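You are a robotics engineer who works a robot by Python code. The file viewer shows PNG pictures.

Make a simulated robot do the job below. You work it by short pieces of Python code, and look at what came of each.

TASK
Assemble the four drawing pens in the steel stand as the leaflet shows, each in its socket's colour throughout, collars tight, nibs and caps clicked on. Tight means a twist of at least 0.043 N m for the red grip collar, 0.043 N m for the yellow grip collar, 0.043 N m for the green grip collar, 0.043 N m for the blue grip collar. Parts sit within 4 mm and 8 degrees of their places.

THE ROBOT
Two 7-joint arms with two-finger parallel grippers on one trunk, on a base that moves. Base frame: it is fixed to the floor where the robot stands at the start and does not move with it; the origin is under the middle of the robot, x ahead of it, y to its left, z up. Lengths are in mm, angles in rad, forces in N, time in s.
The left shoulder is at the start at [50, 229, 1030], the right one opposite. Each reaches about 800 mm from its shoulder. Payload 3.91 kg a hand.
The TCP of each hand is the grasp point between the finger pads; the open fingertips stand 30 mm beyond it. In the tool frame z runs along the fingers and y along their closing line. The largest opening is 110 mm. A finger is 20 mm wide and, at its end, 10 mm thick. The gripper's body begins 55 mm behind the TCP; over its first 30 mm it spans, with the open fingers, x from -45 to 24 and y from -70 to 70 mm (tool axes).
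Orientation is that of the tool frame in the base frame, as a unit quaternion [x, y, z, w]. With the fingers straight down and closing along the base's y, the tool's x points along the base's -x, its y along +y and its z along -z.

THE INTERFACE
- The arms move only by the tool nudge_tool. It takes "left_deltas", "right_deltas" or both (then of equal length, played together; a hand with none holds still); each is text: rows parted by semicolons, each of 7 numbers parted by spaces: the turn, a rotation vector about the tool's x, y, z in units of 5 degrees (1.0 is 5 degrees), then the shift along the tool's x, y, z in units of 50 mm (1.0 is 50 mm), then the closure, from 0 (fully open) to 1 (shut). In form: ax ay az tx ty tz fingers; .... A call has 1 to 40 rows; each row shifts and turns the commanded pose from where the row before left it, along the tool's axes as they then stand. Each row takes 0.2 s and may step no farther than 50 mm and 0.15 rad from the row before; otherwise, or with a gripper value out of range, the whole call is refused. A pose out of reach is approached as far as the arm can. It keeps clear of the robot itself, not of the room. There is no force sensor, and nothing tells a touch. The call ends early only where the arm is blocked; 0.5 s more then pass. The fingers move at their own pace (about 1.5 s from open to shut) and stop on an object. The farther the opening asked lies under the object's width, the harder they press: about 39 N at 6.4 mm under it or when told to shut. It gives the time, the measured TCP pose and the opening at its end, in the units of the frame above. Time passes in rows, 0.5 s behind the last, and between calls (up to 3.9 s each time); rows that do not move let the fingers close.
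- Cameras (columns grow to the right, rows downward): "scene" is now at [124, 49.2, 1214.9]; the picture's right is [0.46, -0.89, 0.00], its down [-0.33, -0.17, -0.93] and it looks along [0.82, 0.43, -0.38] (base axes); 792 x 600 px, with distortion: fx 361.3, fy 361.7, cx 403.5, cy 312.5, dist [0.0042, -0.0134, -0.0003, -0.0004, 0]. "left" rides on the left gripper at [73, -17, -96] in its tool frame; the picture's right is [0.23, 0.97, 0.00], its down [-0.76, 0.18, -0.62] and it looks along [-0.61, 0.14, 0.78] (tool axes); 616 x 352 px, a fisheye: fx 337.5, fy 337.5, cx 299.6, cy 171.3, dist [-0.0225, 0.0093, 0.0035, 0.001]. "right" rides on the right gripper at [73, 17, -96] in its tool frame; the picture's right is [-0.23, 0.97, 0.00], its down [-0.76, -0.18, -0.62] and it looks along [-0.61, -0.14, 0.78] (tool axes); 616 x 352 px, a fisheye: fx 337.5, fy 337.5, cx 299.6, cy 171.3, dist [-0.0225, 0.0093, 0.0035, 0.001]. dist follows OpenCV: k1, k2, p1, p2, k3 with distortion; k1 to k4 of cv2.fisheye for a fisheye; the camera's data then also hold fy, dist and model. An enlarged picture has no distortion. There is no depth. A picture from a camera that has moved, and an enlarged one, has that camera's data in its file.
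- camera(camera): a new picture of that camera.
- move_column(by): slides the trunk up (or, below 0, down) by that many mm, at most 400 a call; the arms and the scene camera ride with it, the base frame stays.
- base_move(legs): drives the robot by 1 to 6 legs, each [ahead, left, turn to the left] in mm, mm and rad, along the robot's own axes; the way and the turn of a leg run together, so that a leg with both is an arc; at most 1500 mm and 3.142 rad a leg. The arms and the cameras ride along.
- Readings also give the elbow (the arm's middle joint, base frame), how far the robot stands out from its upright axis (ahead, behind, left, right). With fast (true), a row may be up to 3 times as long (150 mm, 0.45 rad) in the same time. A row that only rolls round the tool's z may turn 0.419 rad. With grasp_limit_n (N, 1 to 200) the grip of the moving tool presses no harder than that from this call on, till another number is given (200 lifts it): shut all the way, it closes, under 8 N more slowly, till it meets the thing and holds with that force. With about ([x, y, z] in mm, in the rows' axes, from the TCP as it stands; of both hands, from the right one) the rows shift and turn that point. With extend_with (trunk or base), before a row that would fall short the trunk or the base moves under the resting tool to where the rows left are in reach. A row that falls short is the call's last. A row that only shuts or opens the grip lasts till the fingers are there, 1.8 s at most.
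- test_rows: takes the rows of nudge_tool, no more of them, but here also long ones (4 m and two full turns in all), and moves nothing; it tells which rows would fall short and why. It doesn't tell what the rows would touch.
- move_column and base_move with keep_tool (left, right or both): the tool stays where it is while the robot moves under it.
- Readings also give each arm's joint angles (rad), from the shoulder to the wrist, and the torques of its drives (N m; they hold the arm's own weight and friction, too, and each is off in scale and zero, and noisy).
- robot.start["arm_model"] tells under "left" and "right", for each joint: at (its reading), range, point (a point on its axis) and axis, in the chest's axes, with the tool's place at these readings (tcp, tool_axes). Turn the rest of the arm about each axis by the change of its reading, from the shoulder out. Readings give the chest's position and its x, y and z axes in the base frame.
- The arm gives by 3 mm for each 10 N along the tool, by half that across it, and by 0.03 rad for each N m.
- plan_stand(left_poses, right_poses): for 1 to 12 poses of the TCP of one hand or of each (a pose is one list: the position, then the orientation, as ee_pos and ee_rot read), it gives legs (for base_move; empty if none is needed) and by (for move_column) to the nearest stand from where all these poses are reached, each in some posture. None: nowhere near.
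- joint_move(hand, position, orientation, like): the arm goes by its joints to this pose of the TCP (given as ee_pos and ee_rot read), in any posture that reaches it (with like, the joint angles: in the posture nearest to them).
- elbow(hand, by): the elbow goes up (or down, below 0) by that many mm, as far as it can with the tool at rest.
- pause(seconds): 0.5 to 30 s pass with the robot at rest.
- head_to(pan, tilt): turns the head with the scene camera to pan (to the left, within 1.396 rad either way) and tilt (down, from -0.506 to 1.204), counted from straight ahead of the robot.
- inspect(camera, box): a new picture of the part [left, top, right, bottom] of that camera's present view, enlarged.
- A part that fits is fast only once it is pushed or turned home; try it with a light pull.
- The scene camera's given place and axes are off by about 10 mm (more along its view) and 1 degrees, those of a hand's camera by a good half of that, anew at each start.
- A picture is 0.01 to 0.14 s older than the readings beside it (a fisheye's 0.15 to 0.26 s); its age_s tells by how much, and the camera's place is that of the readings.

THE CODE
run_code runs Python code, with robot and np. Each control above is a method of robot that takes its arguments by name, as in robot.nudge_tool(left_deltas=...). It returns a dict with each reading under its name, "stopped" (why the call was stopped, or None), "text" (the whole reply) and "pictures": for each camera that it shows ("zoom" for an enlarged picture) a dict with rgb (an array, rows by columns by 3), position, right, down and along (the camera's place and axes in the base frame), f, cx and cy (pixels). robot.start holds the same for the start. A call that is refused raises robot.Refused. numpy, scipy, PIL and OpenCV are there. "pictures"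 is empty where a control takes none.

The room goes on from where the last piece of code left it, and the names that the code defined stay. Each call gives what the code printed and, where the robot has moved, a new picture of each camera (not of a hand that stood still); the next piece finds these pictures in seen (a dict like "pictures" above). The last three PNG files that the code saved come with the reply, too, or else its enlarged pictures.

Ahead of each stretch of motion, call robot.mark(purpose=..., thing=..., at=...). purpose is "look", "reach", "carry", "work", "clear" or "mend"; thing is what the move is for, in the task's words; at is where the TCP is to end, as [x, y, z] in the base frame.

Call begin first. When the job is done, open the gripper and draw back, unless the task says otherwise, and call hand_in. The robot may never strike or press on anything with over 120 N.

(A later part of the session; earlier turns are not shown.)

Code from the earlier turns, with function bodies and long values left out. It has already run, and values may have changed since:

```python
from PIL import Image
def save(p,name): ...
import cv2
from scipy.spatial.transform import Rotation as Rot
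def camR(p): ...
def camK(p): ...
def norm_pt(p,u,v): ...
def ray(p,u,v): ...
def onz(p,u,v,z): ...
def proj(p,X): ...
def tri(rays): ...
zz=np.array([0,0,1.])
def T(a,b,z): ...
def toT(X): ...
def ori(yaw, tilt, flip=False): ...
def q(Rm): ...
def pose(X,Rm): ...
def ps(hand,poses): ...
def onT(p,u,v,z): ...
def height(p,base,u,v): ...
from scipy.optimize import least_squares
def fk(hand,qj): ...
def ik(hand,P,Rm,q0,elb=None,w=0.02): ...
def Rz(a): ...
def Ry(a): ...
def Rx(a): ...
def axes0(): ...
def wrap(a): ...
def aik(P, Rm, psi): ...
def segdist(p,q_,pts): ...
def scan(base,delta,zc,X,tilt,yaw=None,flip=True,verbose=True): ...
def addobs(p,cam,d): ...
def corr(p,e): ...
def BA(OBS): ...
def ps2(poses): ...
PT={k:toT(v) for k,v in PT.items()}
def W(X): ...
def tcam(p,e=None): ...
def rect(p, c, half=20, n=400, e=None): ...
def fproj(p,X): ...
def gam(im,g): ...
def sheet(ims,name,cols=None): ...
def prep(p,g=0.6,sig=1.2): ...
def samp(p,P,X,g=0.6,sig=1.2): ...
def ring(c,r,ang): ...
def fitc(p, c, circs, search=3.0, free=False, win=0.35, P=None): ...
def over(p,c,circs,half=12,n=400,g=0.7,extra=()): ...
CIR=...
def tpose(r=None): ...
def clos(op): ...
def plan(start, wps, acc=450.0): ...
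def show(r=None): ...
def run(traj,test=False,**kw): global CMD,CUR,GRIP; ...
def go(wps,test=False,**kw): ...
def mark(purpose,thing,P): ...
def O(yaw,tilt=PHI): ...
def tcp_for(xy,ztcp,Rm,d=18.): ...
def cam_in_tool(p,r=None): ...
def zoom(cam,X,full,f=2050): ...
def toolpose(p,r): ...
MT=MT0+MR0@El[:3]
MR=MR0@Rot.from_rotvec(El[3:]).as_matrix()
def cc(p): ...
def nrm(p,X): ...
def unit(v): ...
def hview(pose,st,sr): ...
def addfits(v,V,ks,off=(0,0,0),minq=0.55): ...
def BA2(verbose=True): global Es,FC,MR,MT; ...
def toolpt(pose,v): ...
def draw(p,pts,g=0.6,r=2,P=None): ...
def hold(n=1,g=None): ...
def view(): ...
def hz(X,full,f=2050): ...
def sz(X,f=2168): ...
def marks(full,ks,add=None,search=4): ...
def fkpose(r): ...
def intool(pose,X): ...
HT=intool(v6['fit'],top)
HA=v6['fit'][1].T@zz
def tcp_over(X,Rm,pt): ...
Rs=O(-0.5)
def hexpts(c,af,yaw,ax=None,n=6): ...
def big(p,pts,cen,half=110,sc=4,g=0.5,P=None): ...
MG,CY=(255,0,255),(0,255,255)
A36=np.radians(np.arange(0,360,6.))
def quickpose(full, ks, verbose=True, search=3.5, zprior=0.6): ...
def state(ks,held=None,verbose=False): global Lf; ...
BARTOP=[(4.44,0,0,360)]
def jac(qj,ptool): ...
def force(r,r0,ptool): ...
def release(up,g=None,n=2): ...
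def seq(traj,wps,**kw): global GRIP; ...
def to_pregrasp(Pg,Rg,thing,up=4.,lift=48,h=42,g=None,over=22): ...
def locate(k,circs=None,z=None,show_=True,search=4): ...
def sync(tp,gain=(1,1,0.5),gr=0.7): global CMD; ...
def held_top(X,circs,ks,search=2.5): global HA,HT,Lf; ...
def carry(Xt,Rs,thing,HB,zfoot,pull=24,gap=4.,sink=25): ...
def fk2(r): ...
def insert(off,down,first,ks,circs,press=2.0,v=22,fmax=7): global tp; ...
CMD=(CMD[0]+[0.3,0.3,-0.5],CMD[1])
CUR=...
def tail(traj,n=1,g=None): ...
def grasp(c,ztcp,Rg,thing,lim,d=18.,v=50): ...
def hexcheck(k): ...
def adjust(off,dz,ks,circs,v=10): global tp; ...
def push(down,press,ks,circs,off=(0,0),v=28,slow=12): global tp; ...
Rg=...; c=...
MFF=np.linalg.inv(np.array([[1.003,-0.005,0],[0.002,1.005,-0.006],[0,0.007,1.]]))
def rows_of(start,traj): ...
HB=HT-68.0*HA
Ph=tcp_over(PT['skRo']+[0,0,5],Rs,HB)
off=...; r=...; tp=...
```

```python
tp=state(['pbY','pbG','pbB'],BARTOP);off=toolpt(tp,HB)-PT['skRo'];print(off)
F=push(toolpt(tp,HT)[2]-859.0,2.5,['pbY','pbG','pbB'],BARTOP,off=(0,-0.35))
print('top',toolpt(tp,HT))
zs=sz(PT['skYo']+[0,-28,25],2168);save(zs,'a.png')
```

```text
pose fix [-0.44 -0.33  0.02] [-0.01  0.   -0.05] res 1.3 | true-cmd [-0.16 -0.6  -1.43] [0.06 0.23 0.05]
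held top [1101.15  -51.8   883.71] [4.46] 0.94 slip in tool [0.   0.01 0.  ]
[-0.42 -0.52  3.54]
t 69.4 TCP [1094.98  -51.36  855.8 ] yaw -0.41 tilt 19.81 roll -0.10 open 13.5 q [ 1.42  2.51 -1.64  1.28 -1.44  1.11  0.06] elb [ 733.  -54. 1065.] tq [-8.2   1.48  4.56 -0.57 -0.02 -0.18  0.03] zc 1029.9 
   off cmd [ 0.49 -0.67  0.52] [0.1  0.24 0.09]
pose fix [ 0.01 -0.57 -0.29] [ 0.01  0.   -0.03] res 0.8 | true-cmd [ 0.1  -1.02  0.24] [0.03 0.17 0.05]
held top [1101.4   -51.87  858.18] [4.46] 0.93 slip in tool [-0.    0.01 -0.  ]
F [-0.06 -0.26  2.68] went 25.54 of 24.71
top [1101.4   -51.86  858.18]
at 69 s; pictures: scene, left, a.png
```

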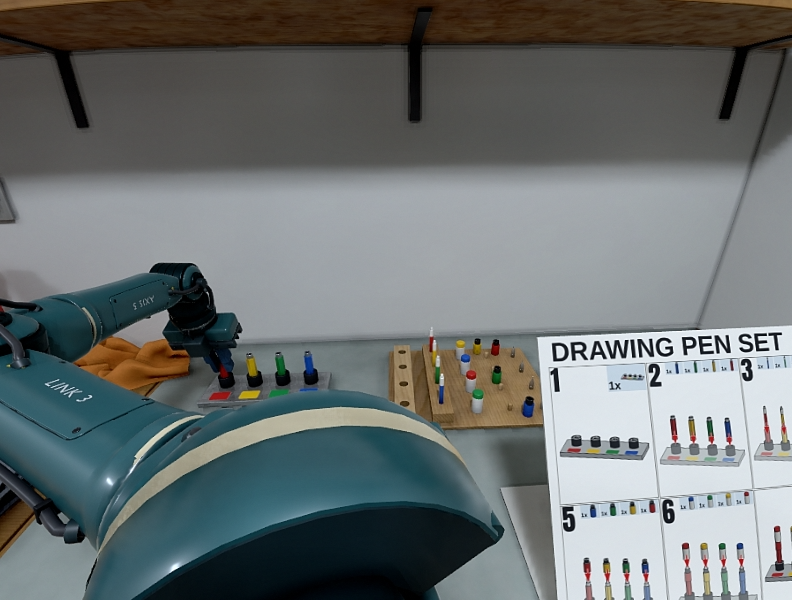

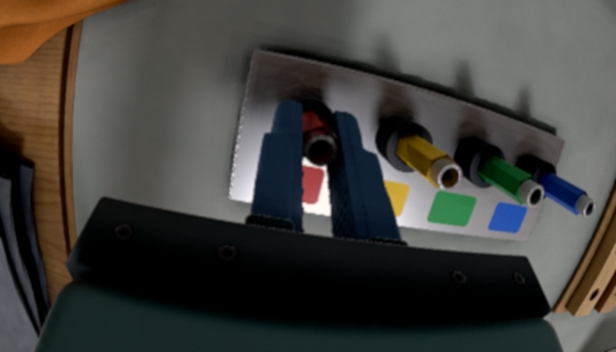

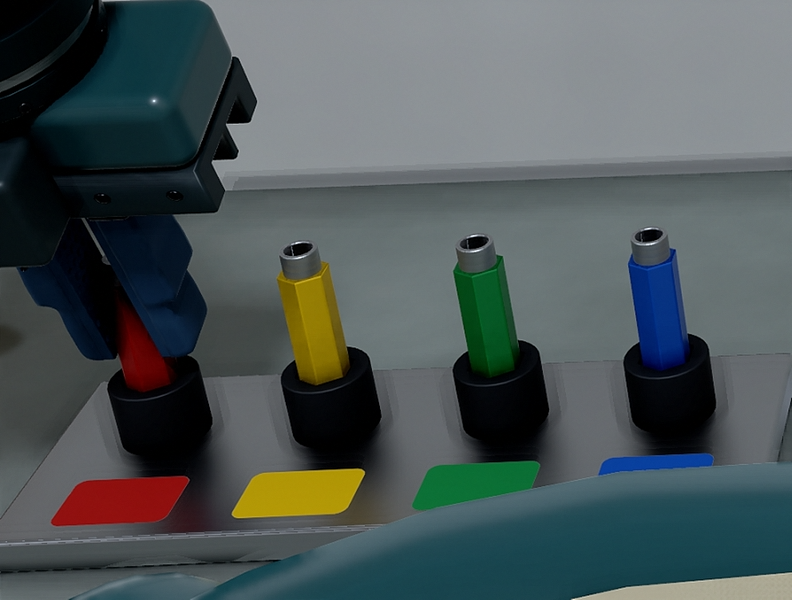

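```python
a=robot.inspect(camera='scene',box=[560,525,680,599])['pictures']['zoom'];save(a,'a.png')
b=robot.inspect(camera='scene',box=[672,520,792,599])['pictures']['zoom'];save(b,'b.png')
c_=robot.inspect(camera='scene',box=[700,390,792,470])['pictures']['zoom'];save(c_,'c.png')
```

```text
at 69 s; pictures: a.png, b.png, c.png
```

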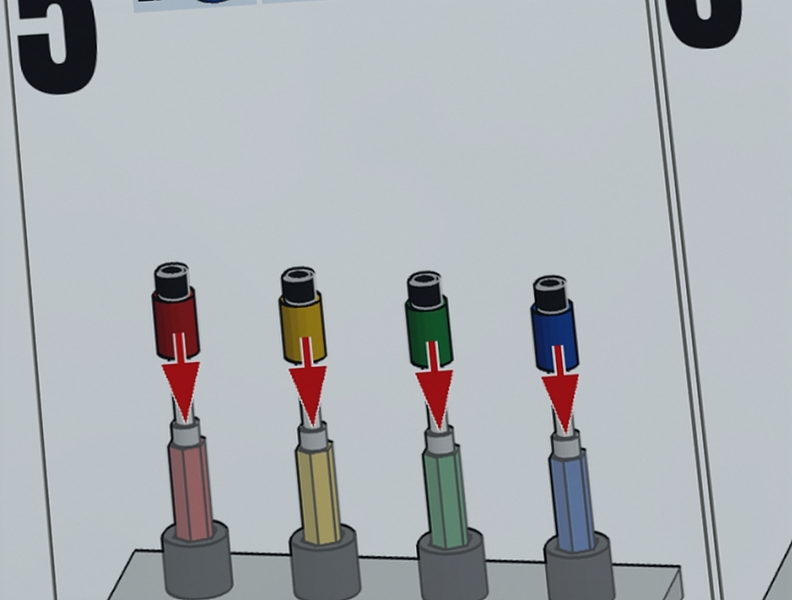

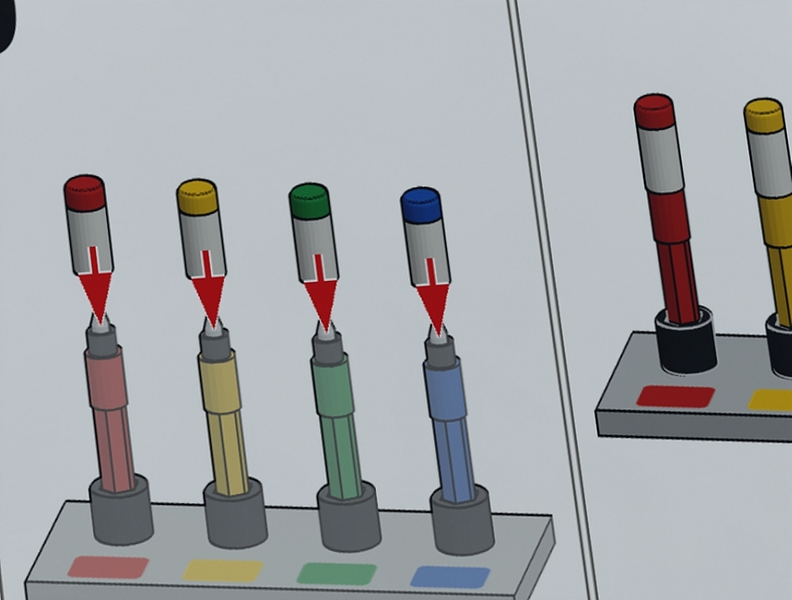

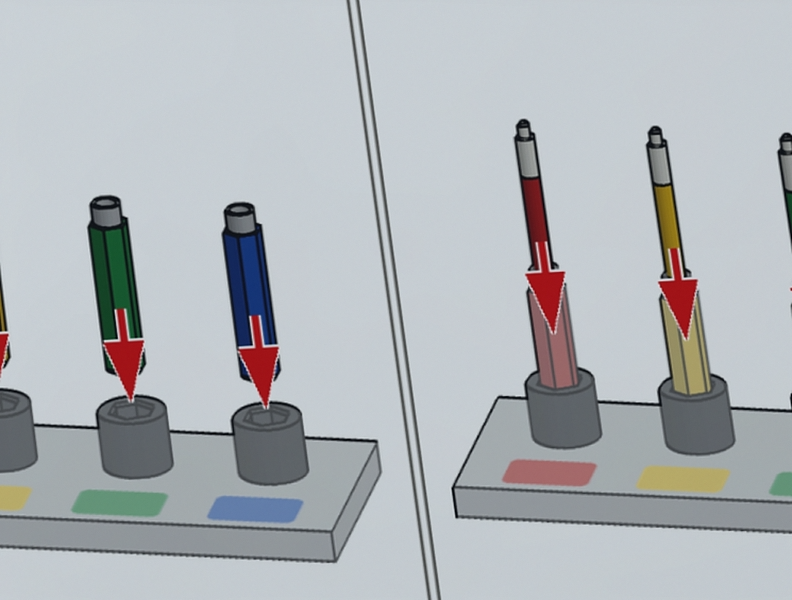

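```python
def side(p,xy,z0,z1,half=12,sc=8,g=0.7,P=None,grid=True):
    P=P or cc(p);d=unit(np.r_[np.array(xy[:2])-P['position'][:2],0]);rt=np.cross(d,zz)
    u=np.arange(-half,half,1/sc);zv=np.arange(z1,z0,-1/sc);Z,U=np.meshgrid(zv,u,indexing='ij')
    X=np.r_[xy[:2],0]+U.reshape(-1,1)*rt+Z.reshape(-1,1)*zz
    uv=fproj(P,X).astype('float32').reshape(Z.shape+(2,))
    im=gam(cv2.remap(np.asarray(p['rgb']).astype('uint8'),uv[...,0],uv[...,1],cv2.INTER_CUBIC),g).copy()
    if grid:
        for zt in range(int(np.ceil(z0/5)*5),int(z1),5):
            y=int(round((z1-zt)*sc));cv2.line(im,(0,y),(14 if zt%10==0 else 7,y),(255,255,0),1);cv2.line(im,(im.shape[1]-8,y),(im.shape[1],y),(255,255,0),1)
            if zt%10==0: cv2.putText(im,str(zt),(16,y+4),cv2.FONT_HERSHEY_SIMPLEX,0.38,(255,255,0),1)
        for ut in range(-10,11,5): x=int(round((ut+half)*sc));cv2.line(im,(x,0),(x,8),(255,255,0),1);cv2.line(im,(x,im.shape[0]-8),(x,im.shape[0]),(255,255,0),1)
    return im
ims=[]
for k in ('carBo','nib2','nib4','colGo','capGo'):
    p=sz(np.r_[PT[k][:2],825],3000);ims.append(side(p,PT[k],775,872,13,8))
p=sz(PT['pbGo']-[0,0,30],3000);ims.append(side(p,PT['pbGo'],775,872,13,8))
sheet(ims,'a.png')
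P=cc(p);print(P['position'],[np.degrees(np.arctan2(P['position'][2]-810,np.linalg.norm(PT[k][:2]-P['position'][:2]))).round(1) for k in ('carBo','nib2','nib4','colGo','capGo','pbGo')])
```

```text
[ 472.85 -377.04 1217.24] [np.float64(37.8), np.float64(32.6), np.float64(28.6), np.float64(32.6), np.float64(37.1), np.float64(31.6)]
at 69 s; pictures: a.png
```

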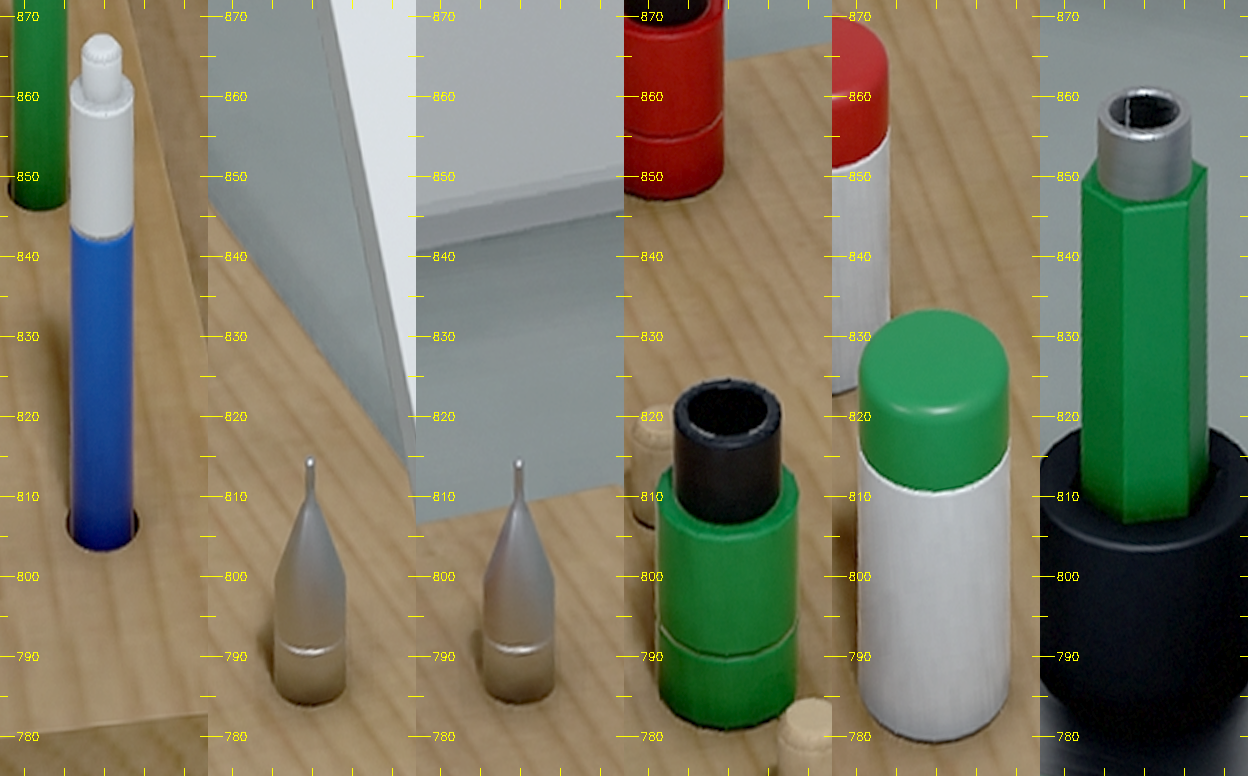

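```python
sync(tp,(1,1,0),0)
Rc=O(0,0.25);DC=37.8;ZC=877.6
Pg=tcp_for(PT['carBo'],ZC,Rc,DC)
r=to_pregrasp(Pg,Rc,'blue cartridge',up=2.0,h=24,g=clos(26),over=30)
Lf=view();tp=quickpose(Lf,['carG','capG','capR','colB'],zprior=1)
CIR['car']=[(2.48,0,0,360)]
c=locate('carB')
for k in 'RYGB': PT['pb'+k+'o']=np.r_[PT['sk'+k+'o'][:2],858.4]
p=sz(PT['skYo']+[0,-28,25],2168)
Image.fromarray(draw(p,[PT['pb'+k+'o'] for k in 'RYGB']+[PT['sk'+k+'o']+[-13.7,0,0] for k in 'RYGB'],r=1)).save('b.png')
```

```text
t 70.1 TCP [1095.49  -51.92  858.5 ] yaw -0.31 tilt 19.92 roll -0.05 open 25.6 q [ 1.42  2.51 -1.64  1.28 -1.43  1.11  0.07] elb [ 733.  -54. 1065.] tq [-8.26  0.89  4.95 -1.2   0.01 -0.3   0.  ] zc 1029.9 
   off cmd [ 0.9  -0.21  1.22] [0.06 0.13 0.19]
t 74.6 TCP [ 978.78 -466.58  903.1 ] yaw -0.00 tilt 14.61 roll -0.10 open 25.6 q [ 0.81  2.03 -0.88  2.01 -1.54  1.39  1.42] elb [ 854. -179. 1123.] tq [ 2.85  7.32  5.02 -1.63 -0.18 -0.01  0.  ] zc 1028.3 
   off cmd [-1.63  2.46  1.5 ] [ 0.1  -0.28 -0.  ]
   carG [-0.88  1.35  0.  ] [2.46] 0.42 BAD
   capG [-0.2   0.79  0.  ] [9.29] 1.0 
   capR [-0.34  0.73  0.  ] [9.25] 1.0 
   colB [-0.49  0.27  0.  ] [6.75] 0.98 
pose fix [ 0.27 -0.89 -0.31] [ 0.03 -0.01  0.  ] res 1.6 | true-cmd [-1.29  1.52  1.07] [ 0.12 -0.3   0.1 ]
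found carB [ 990.68 -468.59  865.35] moved [0.93 0.46 0.  ] [2.54] 0.67
at 75 s; pictures: scene, left, a.png, b.png
```

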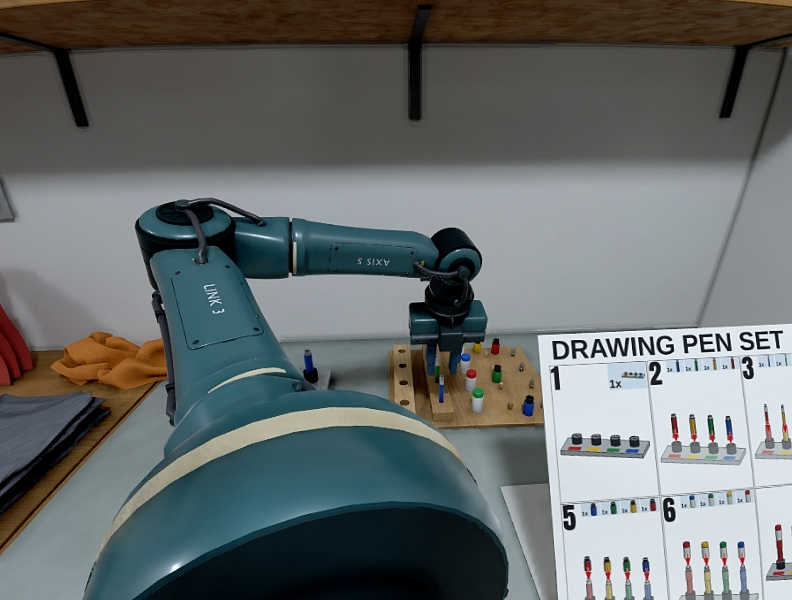

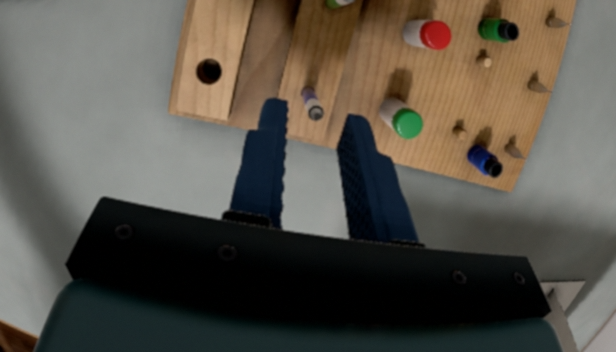

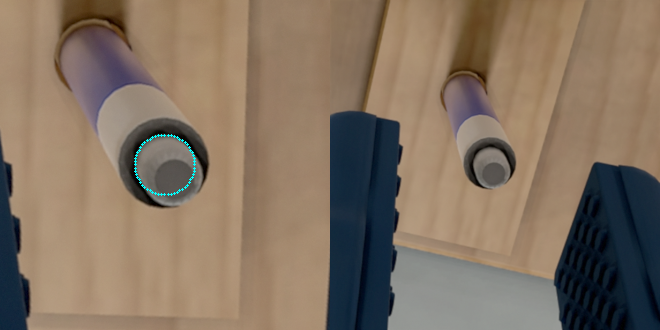

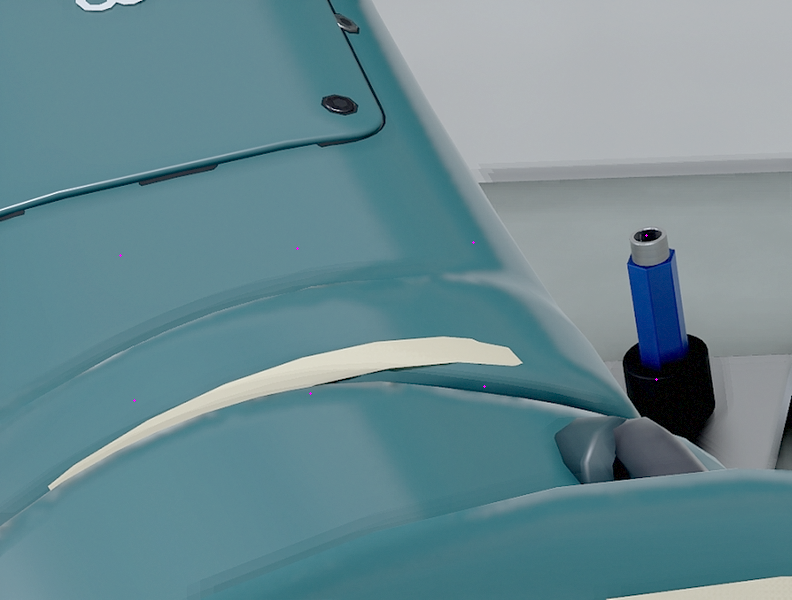

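```python
CARTOP=[(4.0,0,60,300),(1.5,6.0,0,360)]
c=locate('carB',CARTOP,z=860.5)
p=hz(c,Lf)
print(fitc(p,c,CARTOP[:1],free=True,search=1),fitc(p,c+[0,0,6],[(1.5,0,0,360)],free=True,search=1),fitc(p,c+[0,0,-15.5],[(4.0,0,110,250)],free=True,search=1),fitc(p,np.r_[c[:2],806.5],[(4.5,0,90,270)],free=True,search=1.5))
```

```text
found carB [ 989.71 -469.24  860.5 ] moved [-0.05 -0.19  0.  ] [3.96 1.69] 0.87
(array([ 989.79, -469.18,  860.5 ]), array([3.92]), 1.0) (array([ 989.23, -468.48,  866.5 ]), array([1.63]), 0.37) (array([ 989.98, -469.06,  845.  ]), array([3.87]), 1.0) (array([ 989.88, -469.18,  806.5 ]), array([4.6]), 0.89)
at 75 s; pictures: a.png
```

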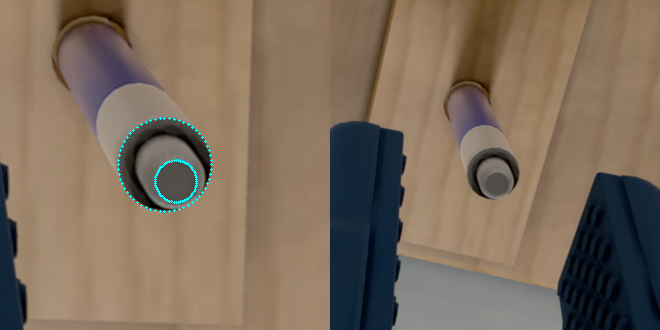

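```python
CARTOP=[(3.94,0,60,300),(1.69,6.0,0,360)]
CIR['car']=[(2.48,0,-85,85)]
sync(tp,(1,1,0.8),0.5)
r=grasp(c,ZC,Rc,'blue cartridge',15,d=DC,v=35)
p,cg=held_top(c,CARTOP,['capG','capR','colB'])
print('true-cmd',Lf['tool'][0]-CMD[0])
HB=HT-74.0*HA
def footcheck(k):
    bot=toolpt(tp,HB);X=PT[k];print('foot by model',bot-X)
    z=hz(X+[0,0,5],Lf);zs=sz(X+[0,0,5],4300)
    t=fitc(z,X,[(5.85,0,100,260)],search=1.5);f=fitc(z,bot,[(3.87,0,110,250)],search=1.5)
    print('rim',t[0]-X,t[2],'foot',f[0]-bot,f[2],'=> offset',f[0]-t[0])
    pts=[(ring(f[0],3.87,A36),MG),(ring(t[0],5.85,A36),CY),(ring(t[0],4.42,A36),CY)]
    sheet([big(z,pts,X,100,2.4),side(zs,X,845,885,12,12),side(zs,bot,845,885,12,12)[:,:1]],'a.png');return f[0]-t[0],bot-X
if 6.5<r['left_opening']<8.6:
    r=carry(PT['pbBo'],Rc,'blue cartridge',HB,874,pull=24,gap=5,sink=66)
    tp=state(['pbR','pbY','pbG'],CARTOP,True)
    off,offm=footcheck('pbBo')
```

```text
t 77.4 TCP [ 980.28 -468.59  876.6 ] yaw -0.00 tilt 14.14 roll -0.08 open 6.3 q [ 0.79  2.02 -0.94  2.01 -1.58  1.32  1.44] elb [ 860. -185. 1123.] tq [ 2.53  7.16  5.21 -1.17 -0.19 -0.03 -0.01] zc 1028.3 
   off cmd [-0.08  0.65 -1.  ] [ 0.08  0.19 -0.  ]
pose fix [-0.13 -0.17  0.64] [ 0.01 -0.01  0.02] res 1.8 | true-cmd [-0.62  0.86 -0.16] [0.1  0.17 0.05]
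held [ 989.63 -468.22  860.5 ] moved [-0.08  1.02  0.  ] [3.99 1.71] 0.63 HT [ 5.44 -0.12 18.84]
true-cmd [-0.62  0.86 -0.16]
at 77 s; pictures: scene, left, 406_zoom.png, 407_zoom.png, 408_zoom.png
```

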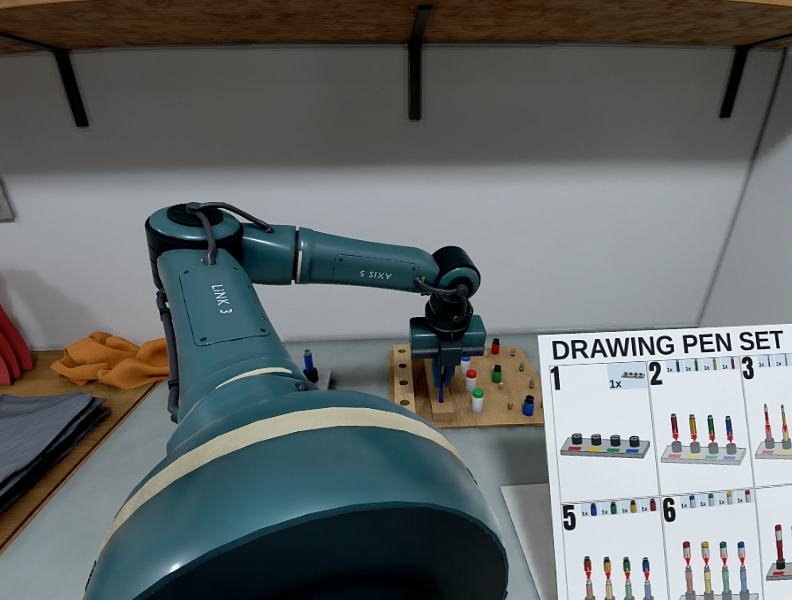

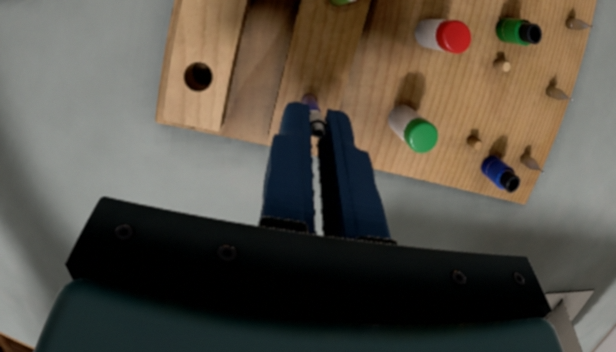

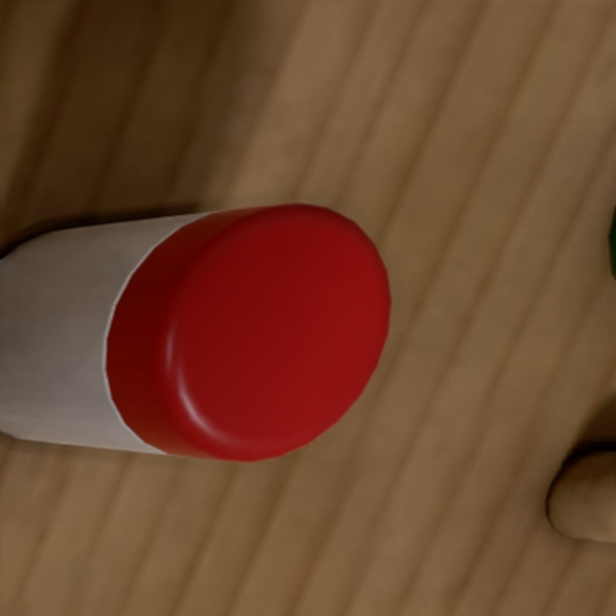

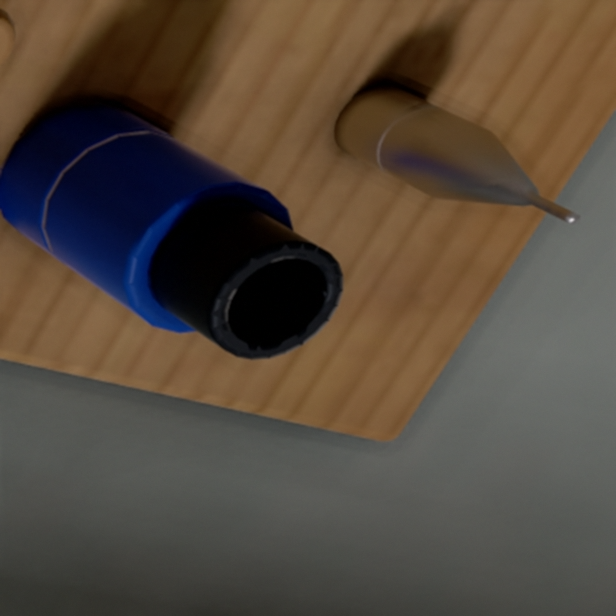

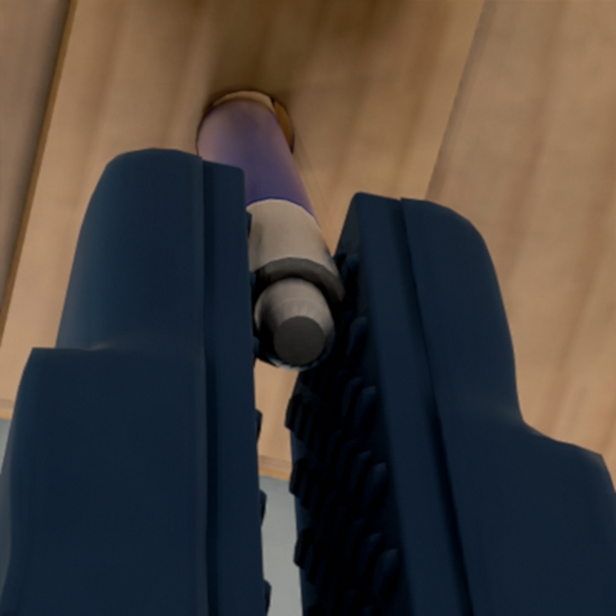

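```python
r=carry(PT['pbBo'],Rc,'blue cartridge',HB,874,pull=24,gap=5,sink=66)
tp=state(['pbR','pbY','pbG'],CARTOP,True)
off,offm=footcheck('pbBo')
```

```text
t 81.5 TCP [1091.6  -217.65  950.  ] yaw 0.13 tilt 14.05 roll -0.20 open 6.3 q [ 1.19  2.36 -1.25  1.52 -1.43  1.41  0.52] elb [ 777.  -87. 1116.] tq [-4.08  4.06  5.79 -1.39 -0.08 -0.19  0.01] zc 1030.2 
   off cmd [ 1.72  1.68 -4.31] [0.2  0.28 0.13]
   pbR [-0.55 -0.22  0.  ] [5.8  4.41] 0.65 
   pbY [-0.64 -0.13  0.  ] [5.48 4.42] 0.73 BAD
   pbG [-0.58 -0.23  0.  ] [5.55 4.39] 0.81 BAD
pose fix [0.52 0.2  0.02] [ 0. -0. -0.] res 0.1 | true-cmd [ 2.03  2.18 -3.99] [0.06 0.22 0.13]
held top [1101.83 -217.02  933.37] [3.97 1.7 ] 0.62 slip in tool [0.05 0.03 0.01]
foot by model [1.68 2.3  0.97]
rim [-0.45  1.64  0.  ] 0.53 foot [ 0.08 -0.33  0.  ] 0.97 => offset [2.22 0.34 0.97]
at 82 s; pictures: scene, left, a.png
```

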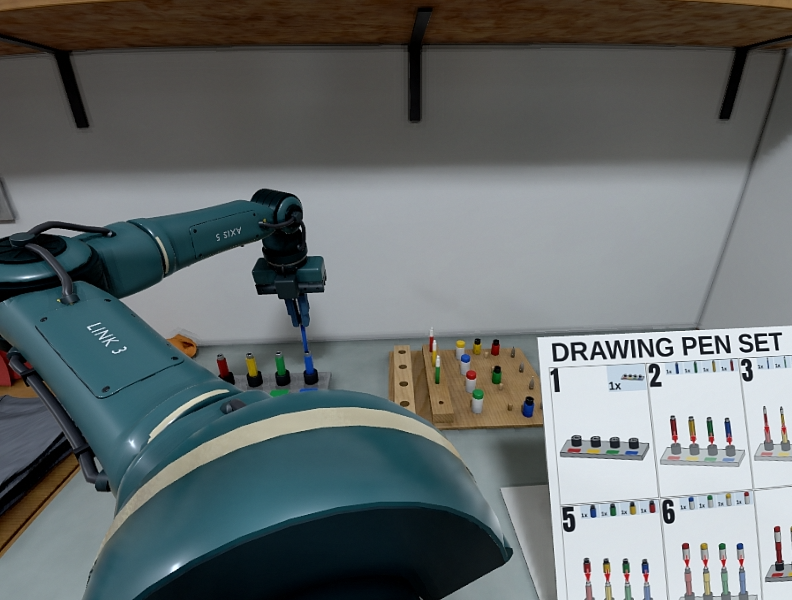

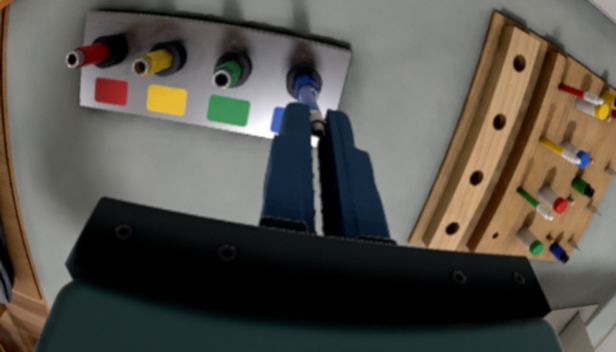

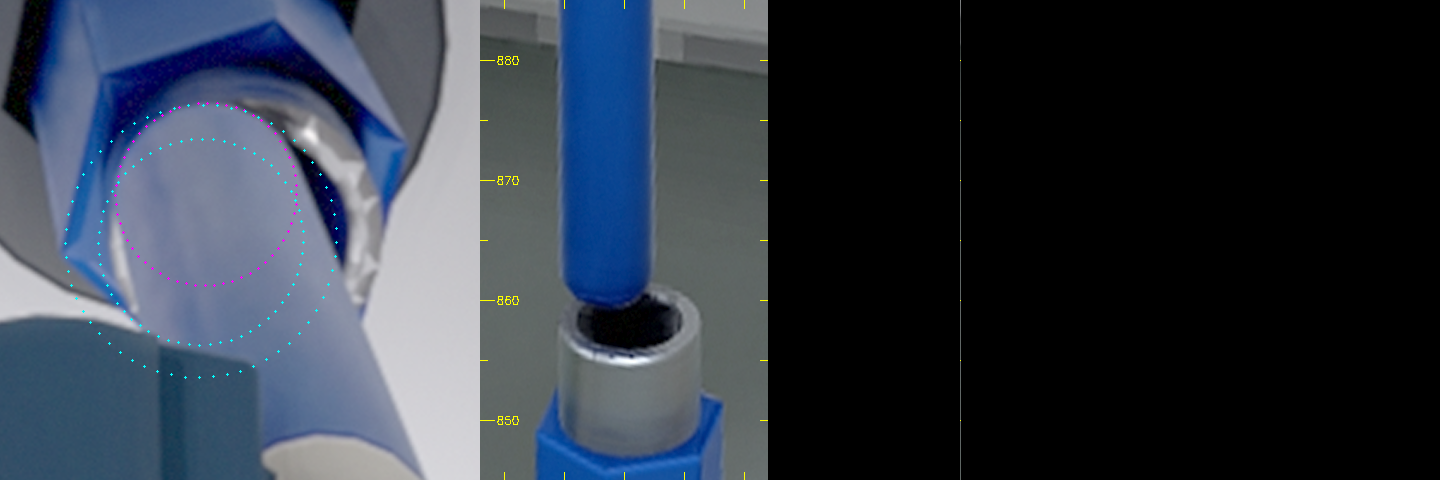

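```python
MFF=np.eye(3)
ACC=[np.zeros(3),np.eye(3)];ALOG=[]
_run=run
def run(traj,test=False,**kw):
    s0=CMD;r=_run(traj,test,**kw)
    if not test:
        dP=s0[1].T@(traj[-1][0]-s0[0]);dR=s0[1].T@traj[-1][1];ACC[0]=ACC[0]+ACC[1]@dP;ACC[1]=ACC[1]@dR;ALOG.append((ACC[0].copy(),ACC[1].copy(),r))
    return r
CIR['pb']=[(5.85,0,-100,100),(4.42,0,0,360)]
def quickpose(full,ks,verbose=True,search=3.5,zprior=0.6):
    obs=[]
    for k in ks:
        X=PT[k+'o'];z=hz(X,full);cs=CIR[k[:-1]];c,rad,inl=fitc(z,X,cs,free=True,search=search)
        ok=inl>=0.55 and abs(rad[-1]/cs[-1][0]-1)<0.05
        if ok: obs.append((X,nrm(z,c)))
        if verbose or not ok: print('  ',k,c-X,rad,inl,'' if ok else 'BAD')
    P0,R0=full['tool']
    def f(d):
        R=Rot.from_rotvec(d[3:]).as_matrix()@R0;o=P0+d[:3]+R@MT
        return np.concatenate([(unit((X-o)@(R@MR))-dr)/0.0005 for X,dr in obs]+[d[:3]/np.array([1,1,zprior]),d[3:]/0.001])
    s=least_squares(f,np.zeros(6),loss='soft_l1',f_scale=1.5,x_scale='jac');d=s.x
    full['tool']=(P0+d[:3],Rot.from_rotvec(d[3:]).as_matrix()@R0)
    print('pose fix',d[:3],'n',len(obs),'res',np.abs(s.fun[:-6]).max().round(1) if obs else None,'| true-cmd',full['tool'][0]-CMD[0],np.degrees(Rot.from_matrix(full['tool'][1]@CMD[1].T).as_rotvec()))
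    return full['tool']
def footcheck(k):
    bot=toolpt(tp,HB)+[0,0,1.2];X=PT[k]
    z=hz(X+[0,0,5],Lf);zs=sz(X+[0,0,5],4300)
    f=fitc(z,bot,[(3.87,0,110,250)],search=0.8);t=fitc(z,X,[(5.85,0,100,260)],search=0.3)
    print('foot by model',toolpt(tp,HB)-X,'foot fit',f[0]-bot,f[2],'rim fit',t[0]-X,t[2],'=> offset',(f[0]-X)[:2])
    pts=[(ring(f[0],3.87,A36),MG),(ring(X,5.85,A36),CY),(ring(X,4.42,A36),CY)]
    sheet([big(z,pts,X,100,2.0),side(zs,X,848,881.3,12,12)],'a.png');return (f[0]-X)
adjust((1.76,1.97),0,['pbR','pbY','pbG'],CARTOP)
off=footcheck('pbBo')
```

```text
t 82.6 TCP [1089.97 -221.2   952.4 ] yaw -0.00 tilt 14.14 roll -0.08 open 6.3 q [ 1.19  2.37 -1.25  1.53 -1.43  1.41  0.53] elb [ 778.  -87. 1116.] tq [-4.39  4.02  5.25 -1.5  -0.13 -0.18  0.02] zc 1030.2 
   off cmd [ 1.85  0.1  -1.91] [ 0.08  0.19 -0.  ]
pose fix [-0.84  0.66 -0.86] n 3 res 0.7 | true-cmd [ 0.97  1.3  -3.17] [0.07 0.19 0.07]
held top [1095.87 -219.04  934.2 ] [3.87 1.53] 0.33 slip in tool [-3.01 -0.81 -0.76]
asked [-1.76 -1.97  0.  ] got [-2.82 -2.86  0.82]
foot by model [-1.09 -0.56  1.8 ] foot fit [ 0.31 -0.14  0.  ] 0.89 rim fit [ 0.22 -0.3   0.  ] 0.8 => offset [-0.77 -0.69]
at 83 s; pictures: scene, left, a.png
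```

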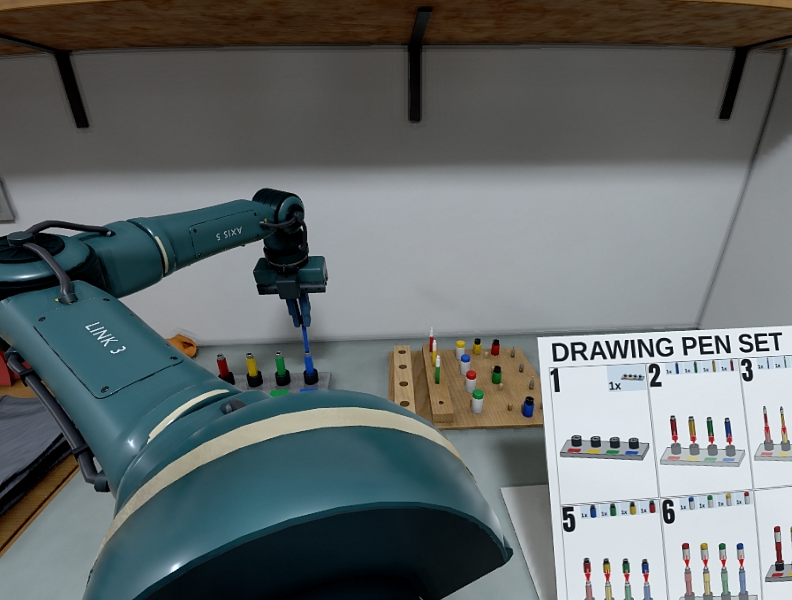

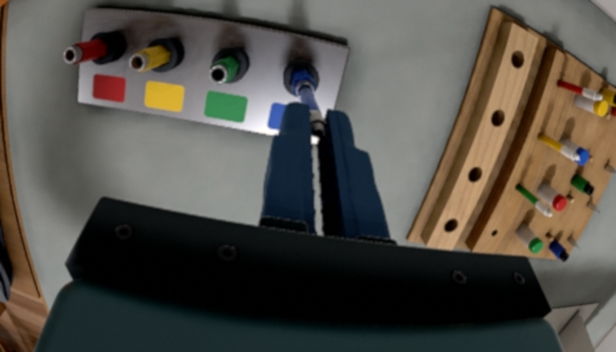

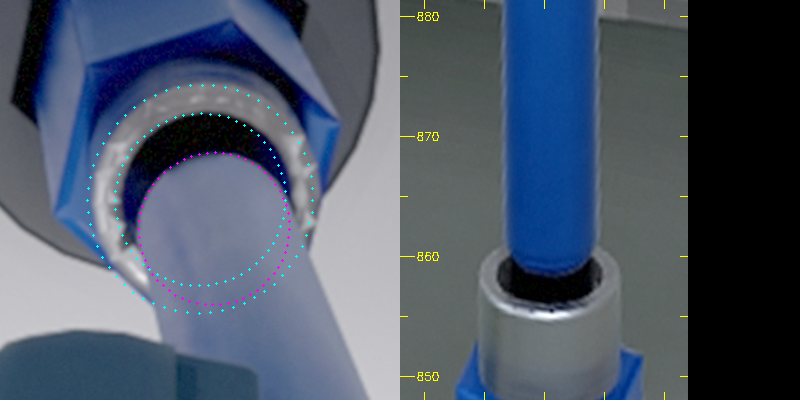

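```python
def state(ks,held=None,verbose=False):
    global Lf
    Lf=view();t=quickpose(Lf,ks,verbose)
    if held is not None:
        X=toolpt(t,HT);z=hz(X,Lf);c=fitc(z,X,held,free=False,search=0.8)
        print('held top',X,'fit',c[2],'slip in tool',intool(t,c[0])-HT)
    return t
r0=CUR
P1=CMD[0]+[0.8,0.4,-0.5]
run(tail(plan(CMD,[dict(P=P1,v=8),dict(P=P1+[0,0,-9.5],v=15)]),1))
z0=tp[0][2];tp=state(['pbR','pbY','pbG'],CARTOP);F=force(CUR,r0,HB);print(F,z0-tp[0][2],toolpt(tp,HB)-PT['pbBo'])
if F[2]<4 and z0-tp[0][2]>7:
    dn=toolpt(tp,HT)[2]-877
    run(tail(plan(CMD,[dict(P=CMD[0]+[0,0,-dn+5],v=50),dict(P=CMD[0]+[0,0,-dn],v=18)]),1))
    tp=state(['pbR','pbY','pbG'],CARTOP);F=force(CUR,r0,HB);print(F,toolpt(tp,HB)-PT['pbBo'])
zs=sz(PT['pbBo']+[0,0,10],4300);Image.fromarray(side(zs,PT['pbBo'],845,890,20,10)).save('a.png')
```

```text
t 84.1 TCP [1091.69 -220.33  941.6 ] yaw -0.00 tilt 14.14 roll -0.08 open 6.3 q [ 1.2   2.36 -1.28  1.53 -1.44  1.39  0.53] elb [ 776.  -86. 1112.] tq [-3.7   4.01  5.38 -1.47 -0.12 -0.24  0.05] zc 1030.2 
   off cmd [ 2.76  0.56 -2.71] [ 0.08  0.19 -0.  ]
pose fix [-0.22  0.48 -0.38] n 3 res 1.1 | true-cmd [ 2.02  1.32 -3.19] [0.05 0.19 0.08]
held top [1100.82 -219.43  924.18] fit 0.61 slip in tool [0.06 0.05 0.02]
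[-0.12  0.19 -0.27] 10.01828431894603 [ 0.75 -0.15 -8.22]
t 86.0 TCP [1089.9  -220.62  894.4 ] yaw -0.00 tilt 14.14 roll -0.08 open 6.3 q [ 1.24  2.36 -1.42  1.58 -1.47  1.27  0.56] elb [ 774.  -82. 1100.] tq [-4.45  3.59  5.7  -1.24 -0.06 -0.21  0.  ] zc 1030.2 
   off cmd [ 0.98  0.28 -2.73] [ 0.08  0.19 -0.  ]
pose fix [-0.07  0.56 -0.76] n 3 res 0.8 | true-cmd [ 0.75  1.12 -3.02] [0.06 0.19 0.09]
held top [1099.55 -219.63  877.17] fit 0.62 slip in tool [0.06 0.06 0.01]
[ 0.19  0.41 -0.69] [ -0.52  -0.34 -55.23]
at 86 s; pictures: scene, left, a.png
```

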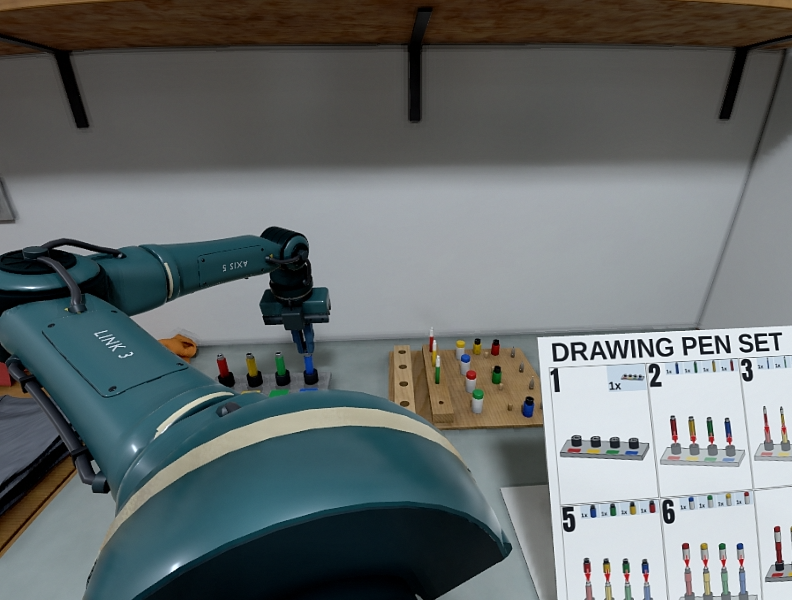

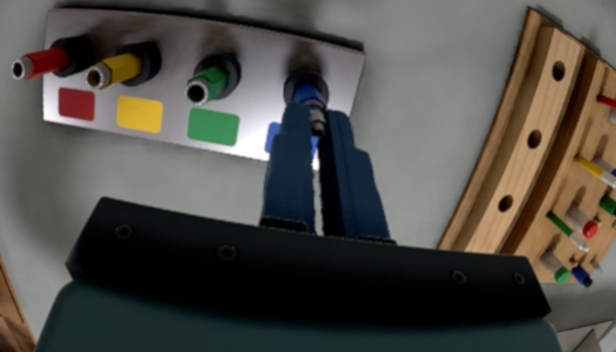

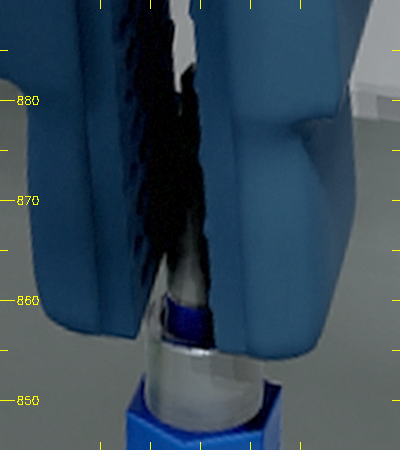

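```python
run(tail(plan(CMD,[dict(P=CMD[0]+[0.3,0.2,-5.2],v=15)]),1))
tp=state(['pbR','pbY','pbG'],CARTOP);F=force(CUR,r0,HB);print(F,toolpt(tp,HB)-PT['pbBo'])
zs=sz(PT['pbBo']+[0,0,10],4300);Image.fromarray(side(zs,PT['pbBo'],845,890,20,10)).save('a.png')
```

```text
t 87.1 TCP [1088.69 -220.39  891.7 ] yaw -0.01 tilt 14.25 roll -0.06 open 6.3 q [ 1.25  2.36 -1.42  1.58 -1.48  1.28  0.56] elb [ 776.  -83. 1094.] tq [-3.7   3.76  4.55 -0.65 -0.01  0.2   0.01] zc 1028.7 
   off cmd [-0.53  0.31 -0.23] [ 0.06  0.08 -0.01]
pose fix [ 0.69  0.34 -0.85] n 3 res 0.7 | true-cmd [-0.34  0.97 -1.02] [0.04 0.08 0.07]
held top [1098.79 -219.58  873.98] fit 0.65 slip in tool [0.05 0.06 0.01]
[ 1.17 -0.07  1.45] [ -1.12  -0.32 -58.42]
at 87 s; pictures: scene, left, a.png
```

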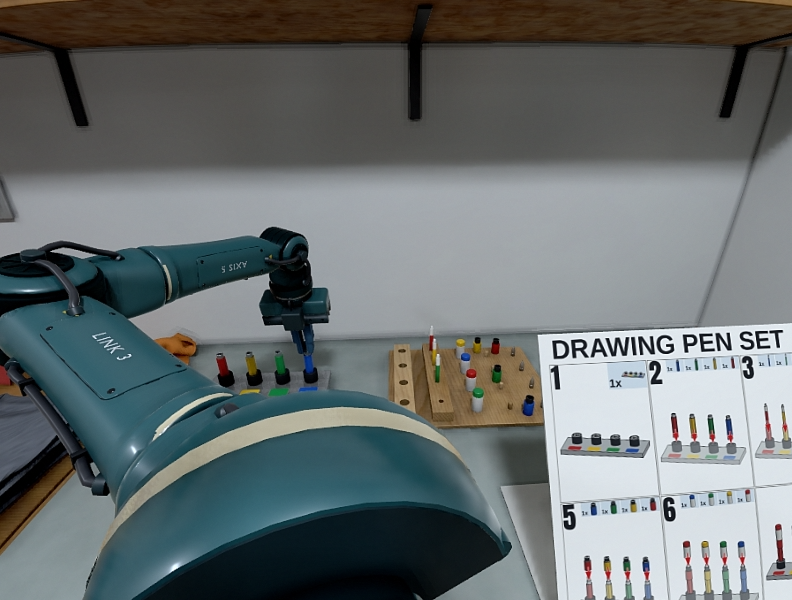

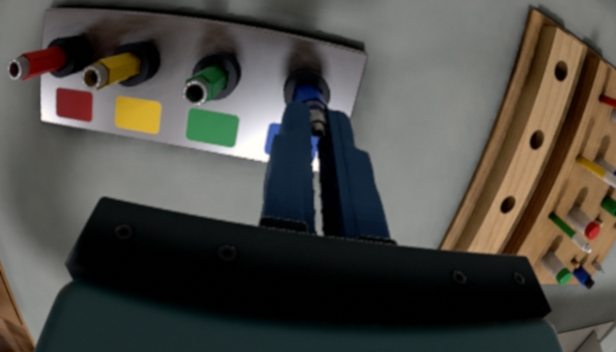

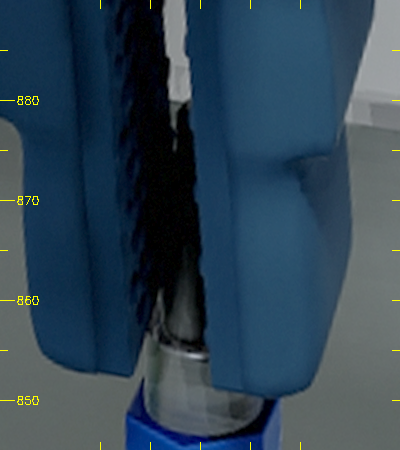

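```python
CMD=(CMD[0]+[0.7,0.4,-2.6],CMD[1])
for k in 'RYGB': PT['cs'+k+'o']=np.r_[PT['car'+k+'o'][:2],860.5]
CIR['cs']=CARTOP
Pg=tcp_for(PT['carGo'],ZC,Rc,DC)
r=to_pregrasp(Pg,Rc,'green cartridge',up=1.0,h=25,g=clos(26),over=22,lift=34)
Lf=view();tp=quickpose(Lf,['capB','capG','capR','colG'],zprior=1)
c=locate('csG',show_=False)
zs=sz(PT['pbBo']+[0,0,10],4300);Image.fromarray(side(zs,PT['pbBo'],845,890,20,10)).save('a.png')
```

```text
t 87.8 TCP [1087.99 -218.31  891.2 ] yaw 0.23 tilt 14.27 roll -0.14 open 25.6 q [ 1.25  2.36 -1.42  1.58 -1.48  1.28  0.56] elb [ 773.  -83. 1095.] tq [-4.55  3.39  5.93 -1.33 -0.09 -0.12  0.01] zc 1028.6 
   off cmd [-1.93  1.99  0.87] [0.14 0.06 0.23]
t 91.4 TCP [1041.31 -469.91  903.6 ] yaw -0.11 tilt 14.39 roll -0.16 open 25.6 q [ 0.89  1.91 -0.92  1.76 -1.6   1.46  1.24] elb [ 873. -194. 1094.] tq [ 2.95  7.77  5.59 -1.1  -0.24 -0.08  0.  ] zc 1029.1 
   off cmd [0.9  1.11 1.  ] [ 0.16 -0.06 -0.11]
   capB [0.08 0.65 0.  ] [9.26] 1.0 
   capG [-2.83  2.59  0.  ] [8.9] 0.12 BAD
   capR [0.24 0.77 0.  ] [9.27] 1.0 
   colG [0.06 0.42 0.  ] [6.73] 1.0 
pose fix [-0.14 -0.7  -0.02] n 3 res 1.3 | true-cmd [0.66 0.29 0.92] [ 0.1  -0.03 -0.01]
found csG [1049.93 -471.1   860.5 ] moved [ 0.16 -0.07  0.  ] [3.96 1.69] 0.89
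at 91 s; pictures: scene, left, a.png
```

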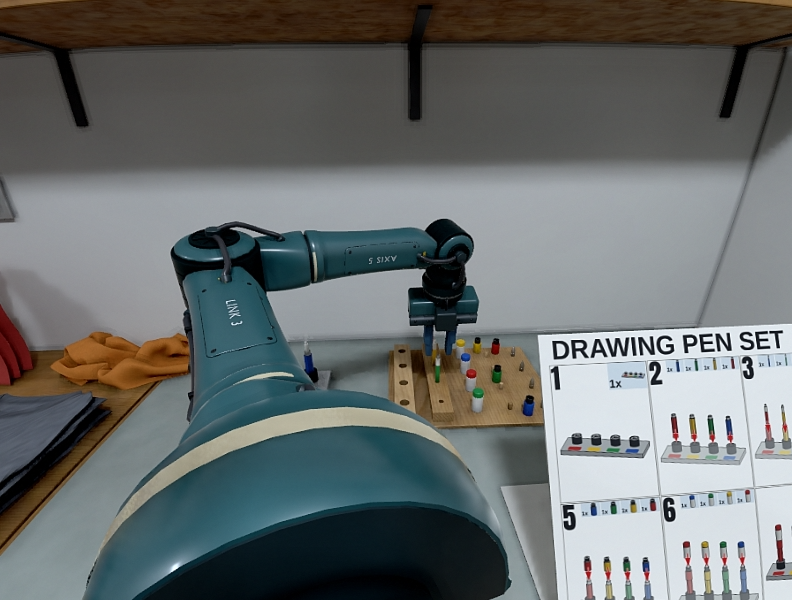

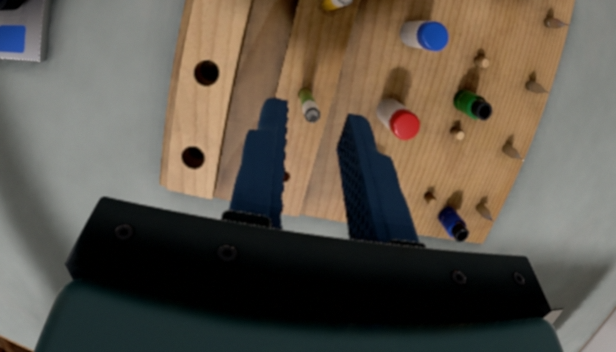

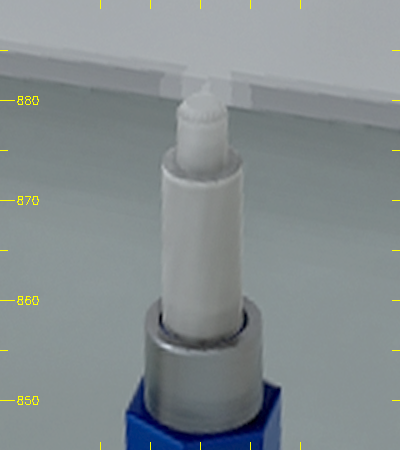

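```python
PT['psBo']=np.r_[PT['pbBo'][:2],874.];CIR['ps']=CARTOP
sync(tp,(0.5,0.5,0.3),0)
r=grasp(c,ZC,Rc,'green cartridge',15,d=DC,v=35)
p,cg=held_top(c,CARTOP,['capB','capR','colG'],search=1.5)
HB=HT-74.0*HA
if 5.5<r['left_opening']<8.6:
    r=carry(PT['pbGo'],Rc,'green cartridge',HB,893,pull=24,gap=6,sink=64)
    tp=state(['pbR','pbY','psB'],CARTOP,True)
    off=footcheck('pbGo')
```

```text
t 94.3 TCP [1041.25 -470.76  877.8 ] yaw -0.11 tilt 14.39 roll -0.16 open 6.7 q [ 0.87  1.9  -0.97  1.76 -1.62  1.38  1.26] elb [ 873. -197. 1092.] tq [ 3.26  7.3   5.8  -1.16 -0.19 -0.09  0.03] zc 1029.1 
   off cmd [0.67 0.33 0.2 ] [ 0.16 -0.06 -0.11]
pose fix [ 0.49 -0.98  0.91] n 3 res 1.5 | true-cmd [ 0.95 -0.94  1.18] [0.09 0.03 0.  ]
held [1049.88 -472.13  860.5 ] moved [-0.05 -1.04  0.  ] [4.04 1.74] 0.61 HT [ 3.58  0.13 19.78]
t 98.8 TCP [1092.53 -163.93  956.8 ] yaw -0.11 tilt 14.39 roll -0.16 open 6.7 q [ 1.31  2.4  -1.26  1.43 -1.49  1.5   0.37] elb [ 762.  -73. 1090.] tq [-5.38  2.91  5.51 -0.83 -0.03 -0.18  0.02] zc 1028.6 
   off cmd [ 0.39 -0.64  0.12] [ 0.16 -0.06 -0.11]
   pbR [1.09 0.15 0.  ] [5.86 4.41] 0.81 
   pbY [0.88 0.13 0.  ] [5.55 4.41] 0.84 
   psB [-0.12 -1.04  0.  ] [3.91 1.64] 0.29 BAD
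pose fix [-0.93 -0.14 -0.03] n 2 res 0.9 | true-cmd [-0.98 -0.59  0.03] [ 0.06 -0.05 -0.01]
held top [1099.54 -163.99  938.44] fit 0.57 slip in tool [ 0.06 -0.1   0.02]
foot by model [-0.89 -0.5   6.04] foot fit [0.58 0.53 0.  ] 0.83 rim fit [-0.08 -0.23  0.  ] 0.88 => offset [-0.32  0.03]
at 99 s; pictures: scene, left, a.png
```

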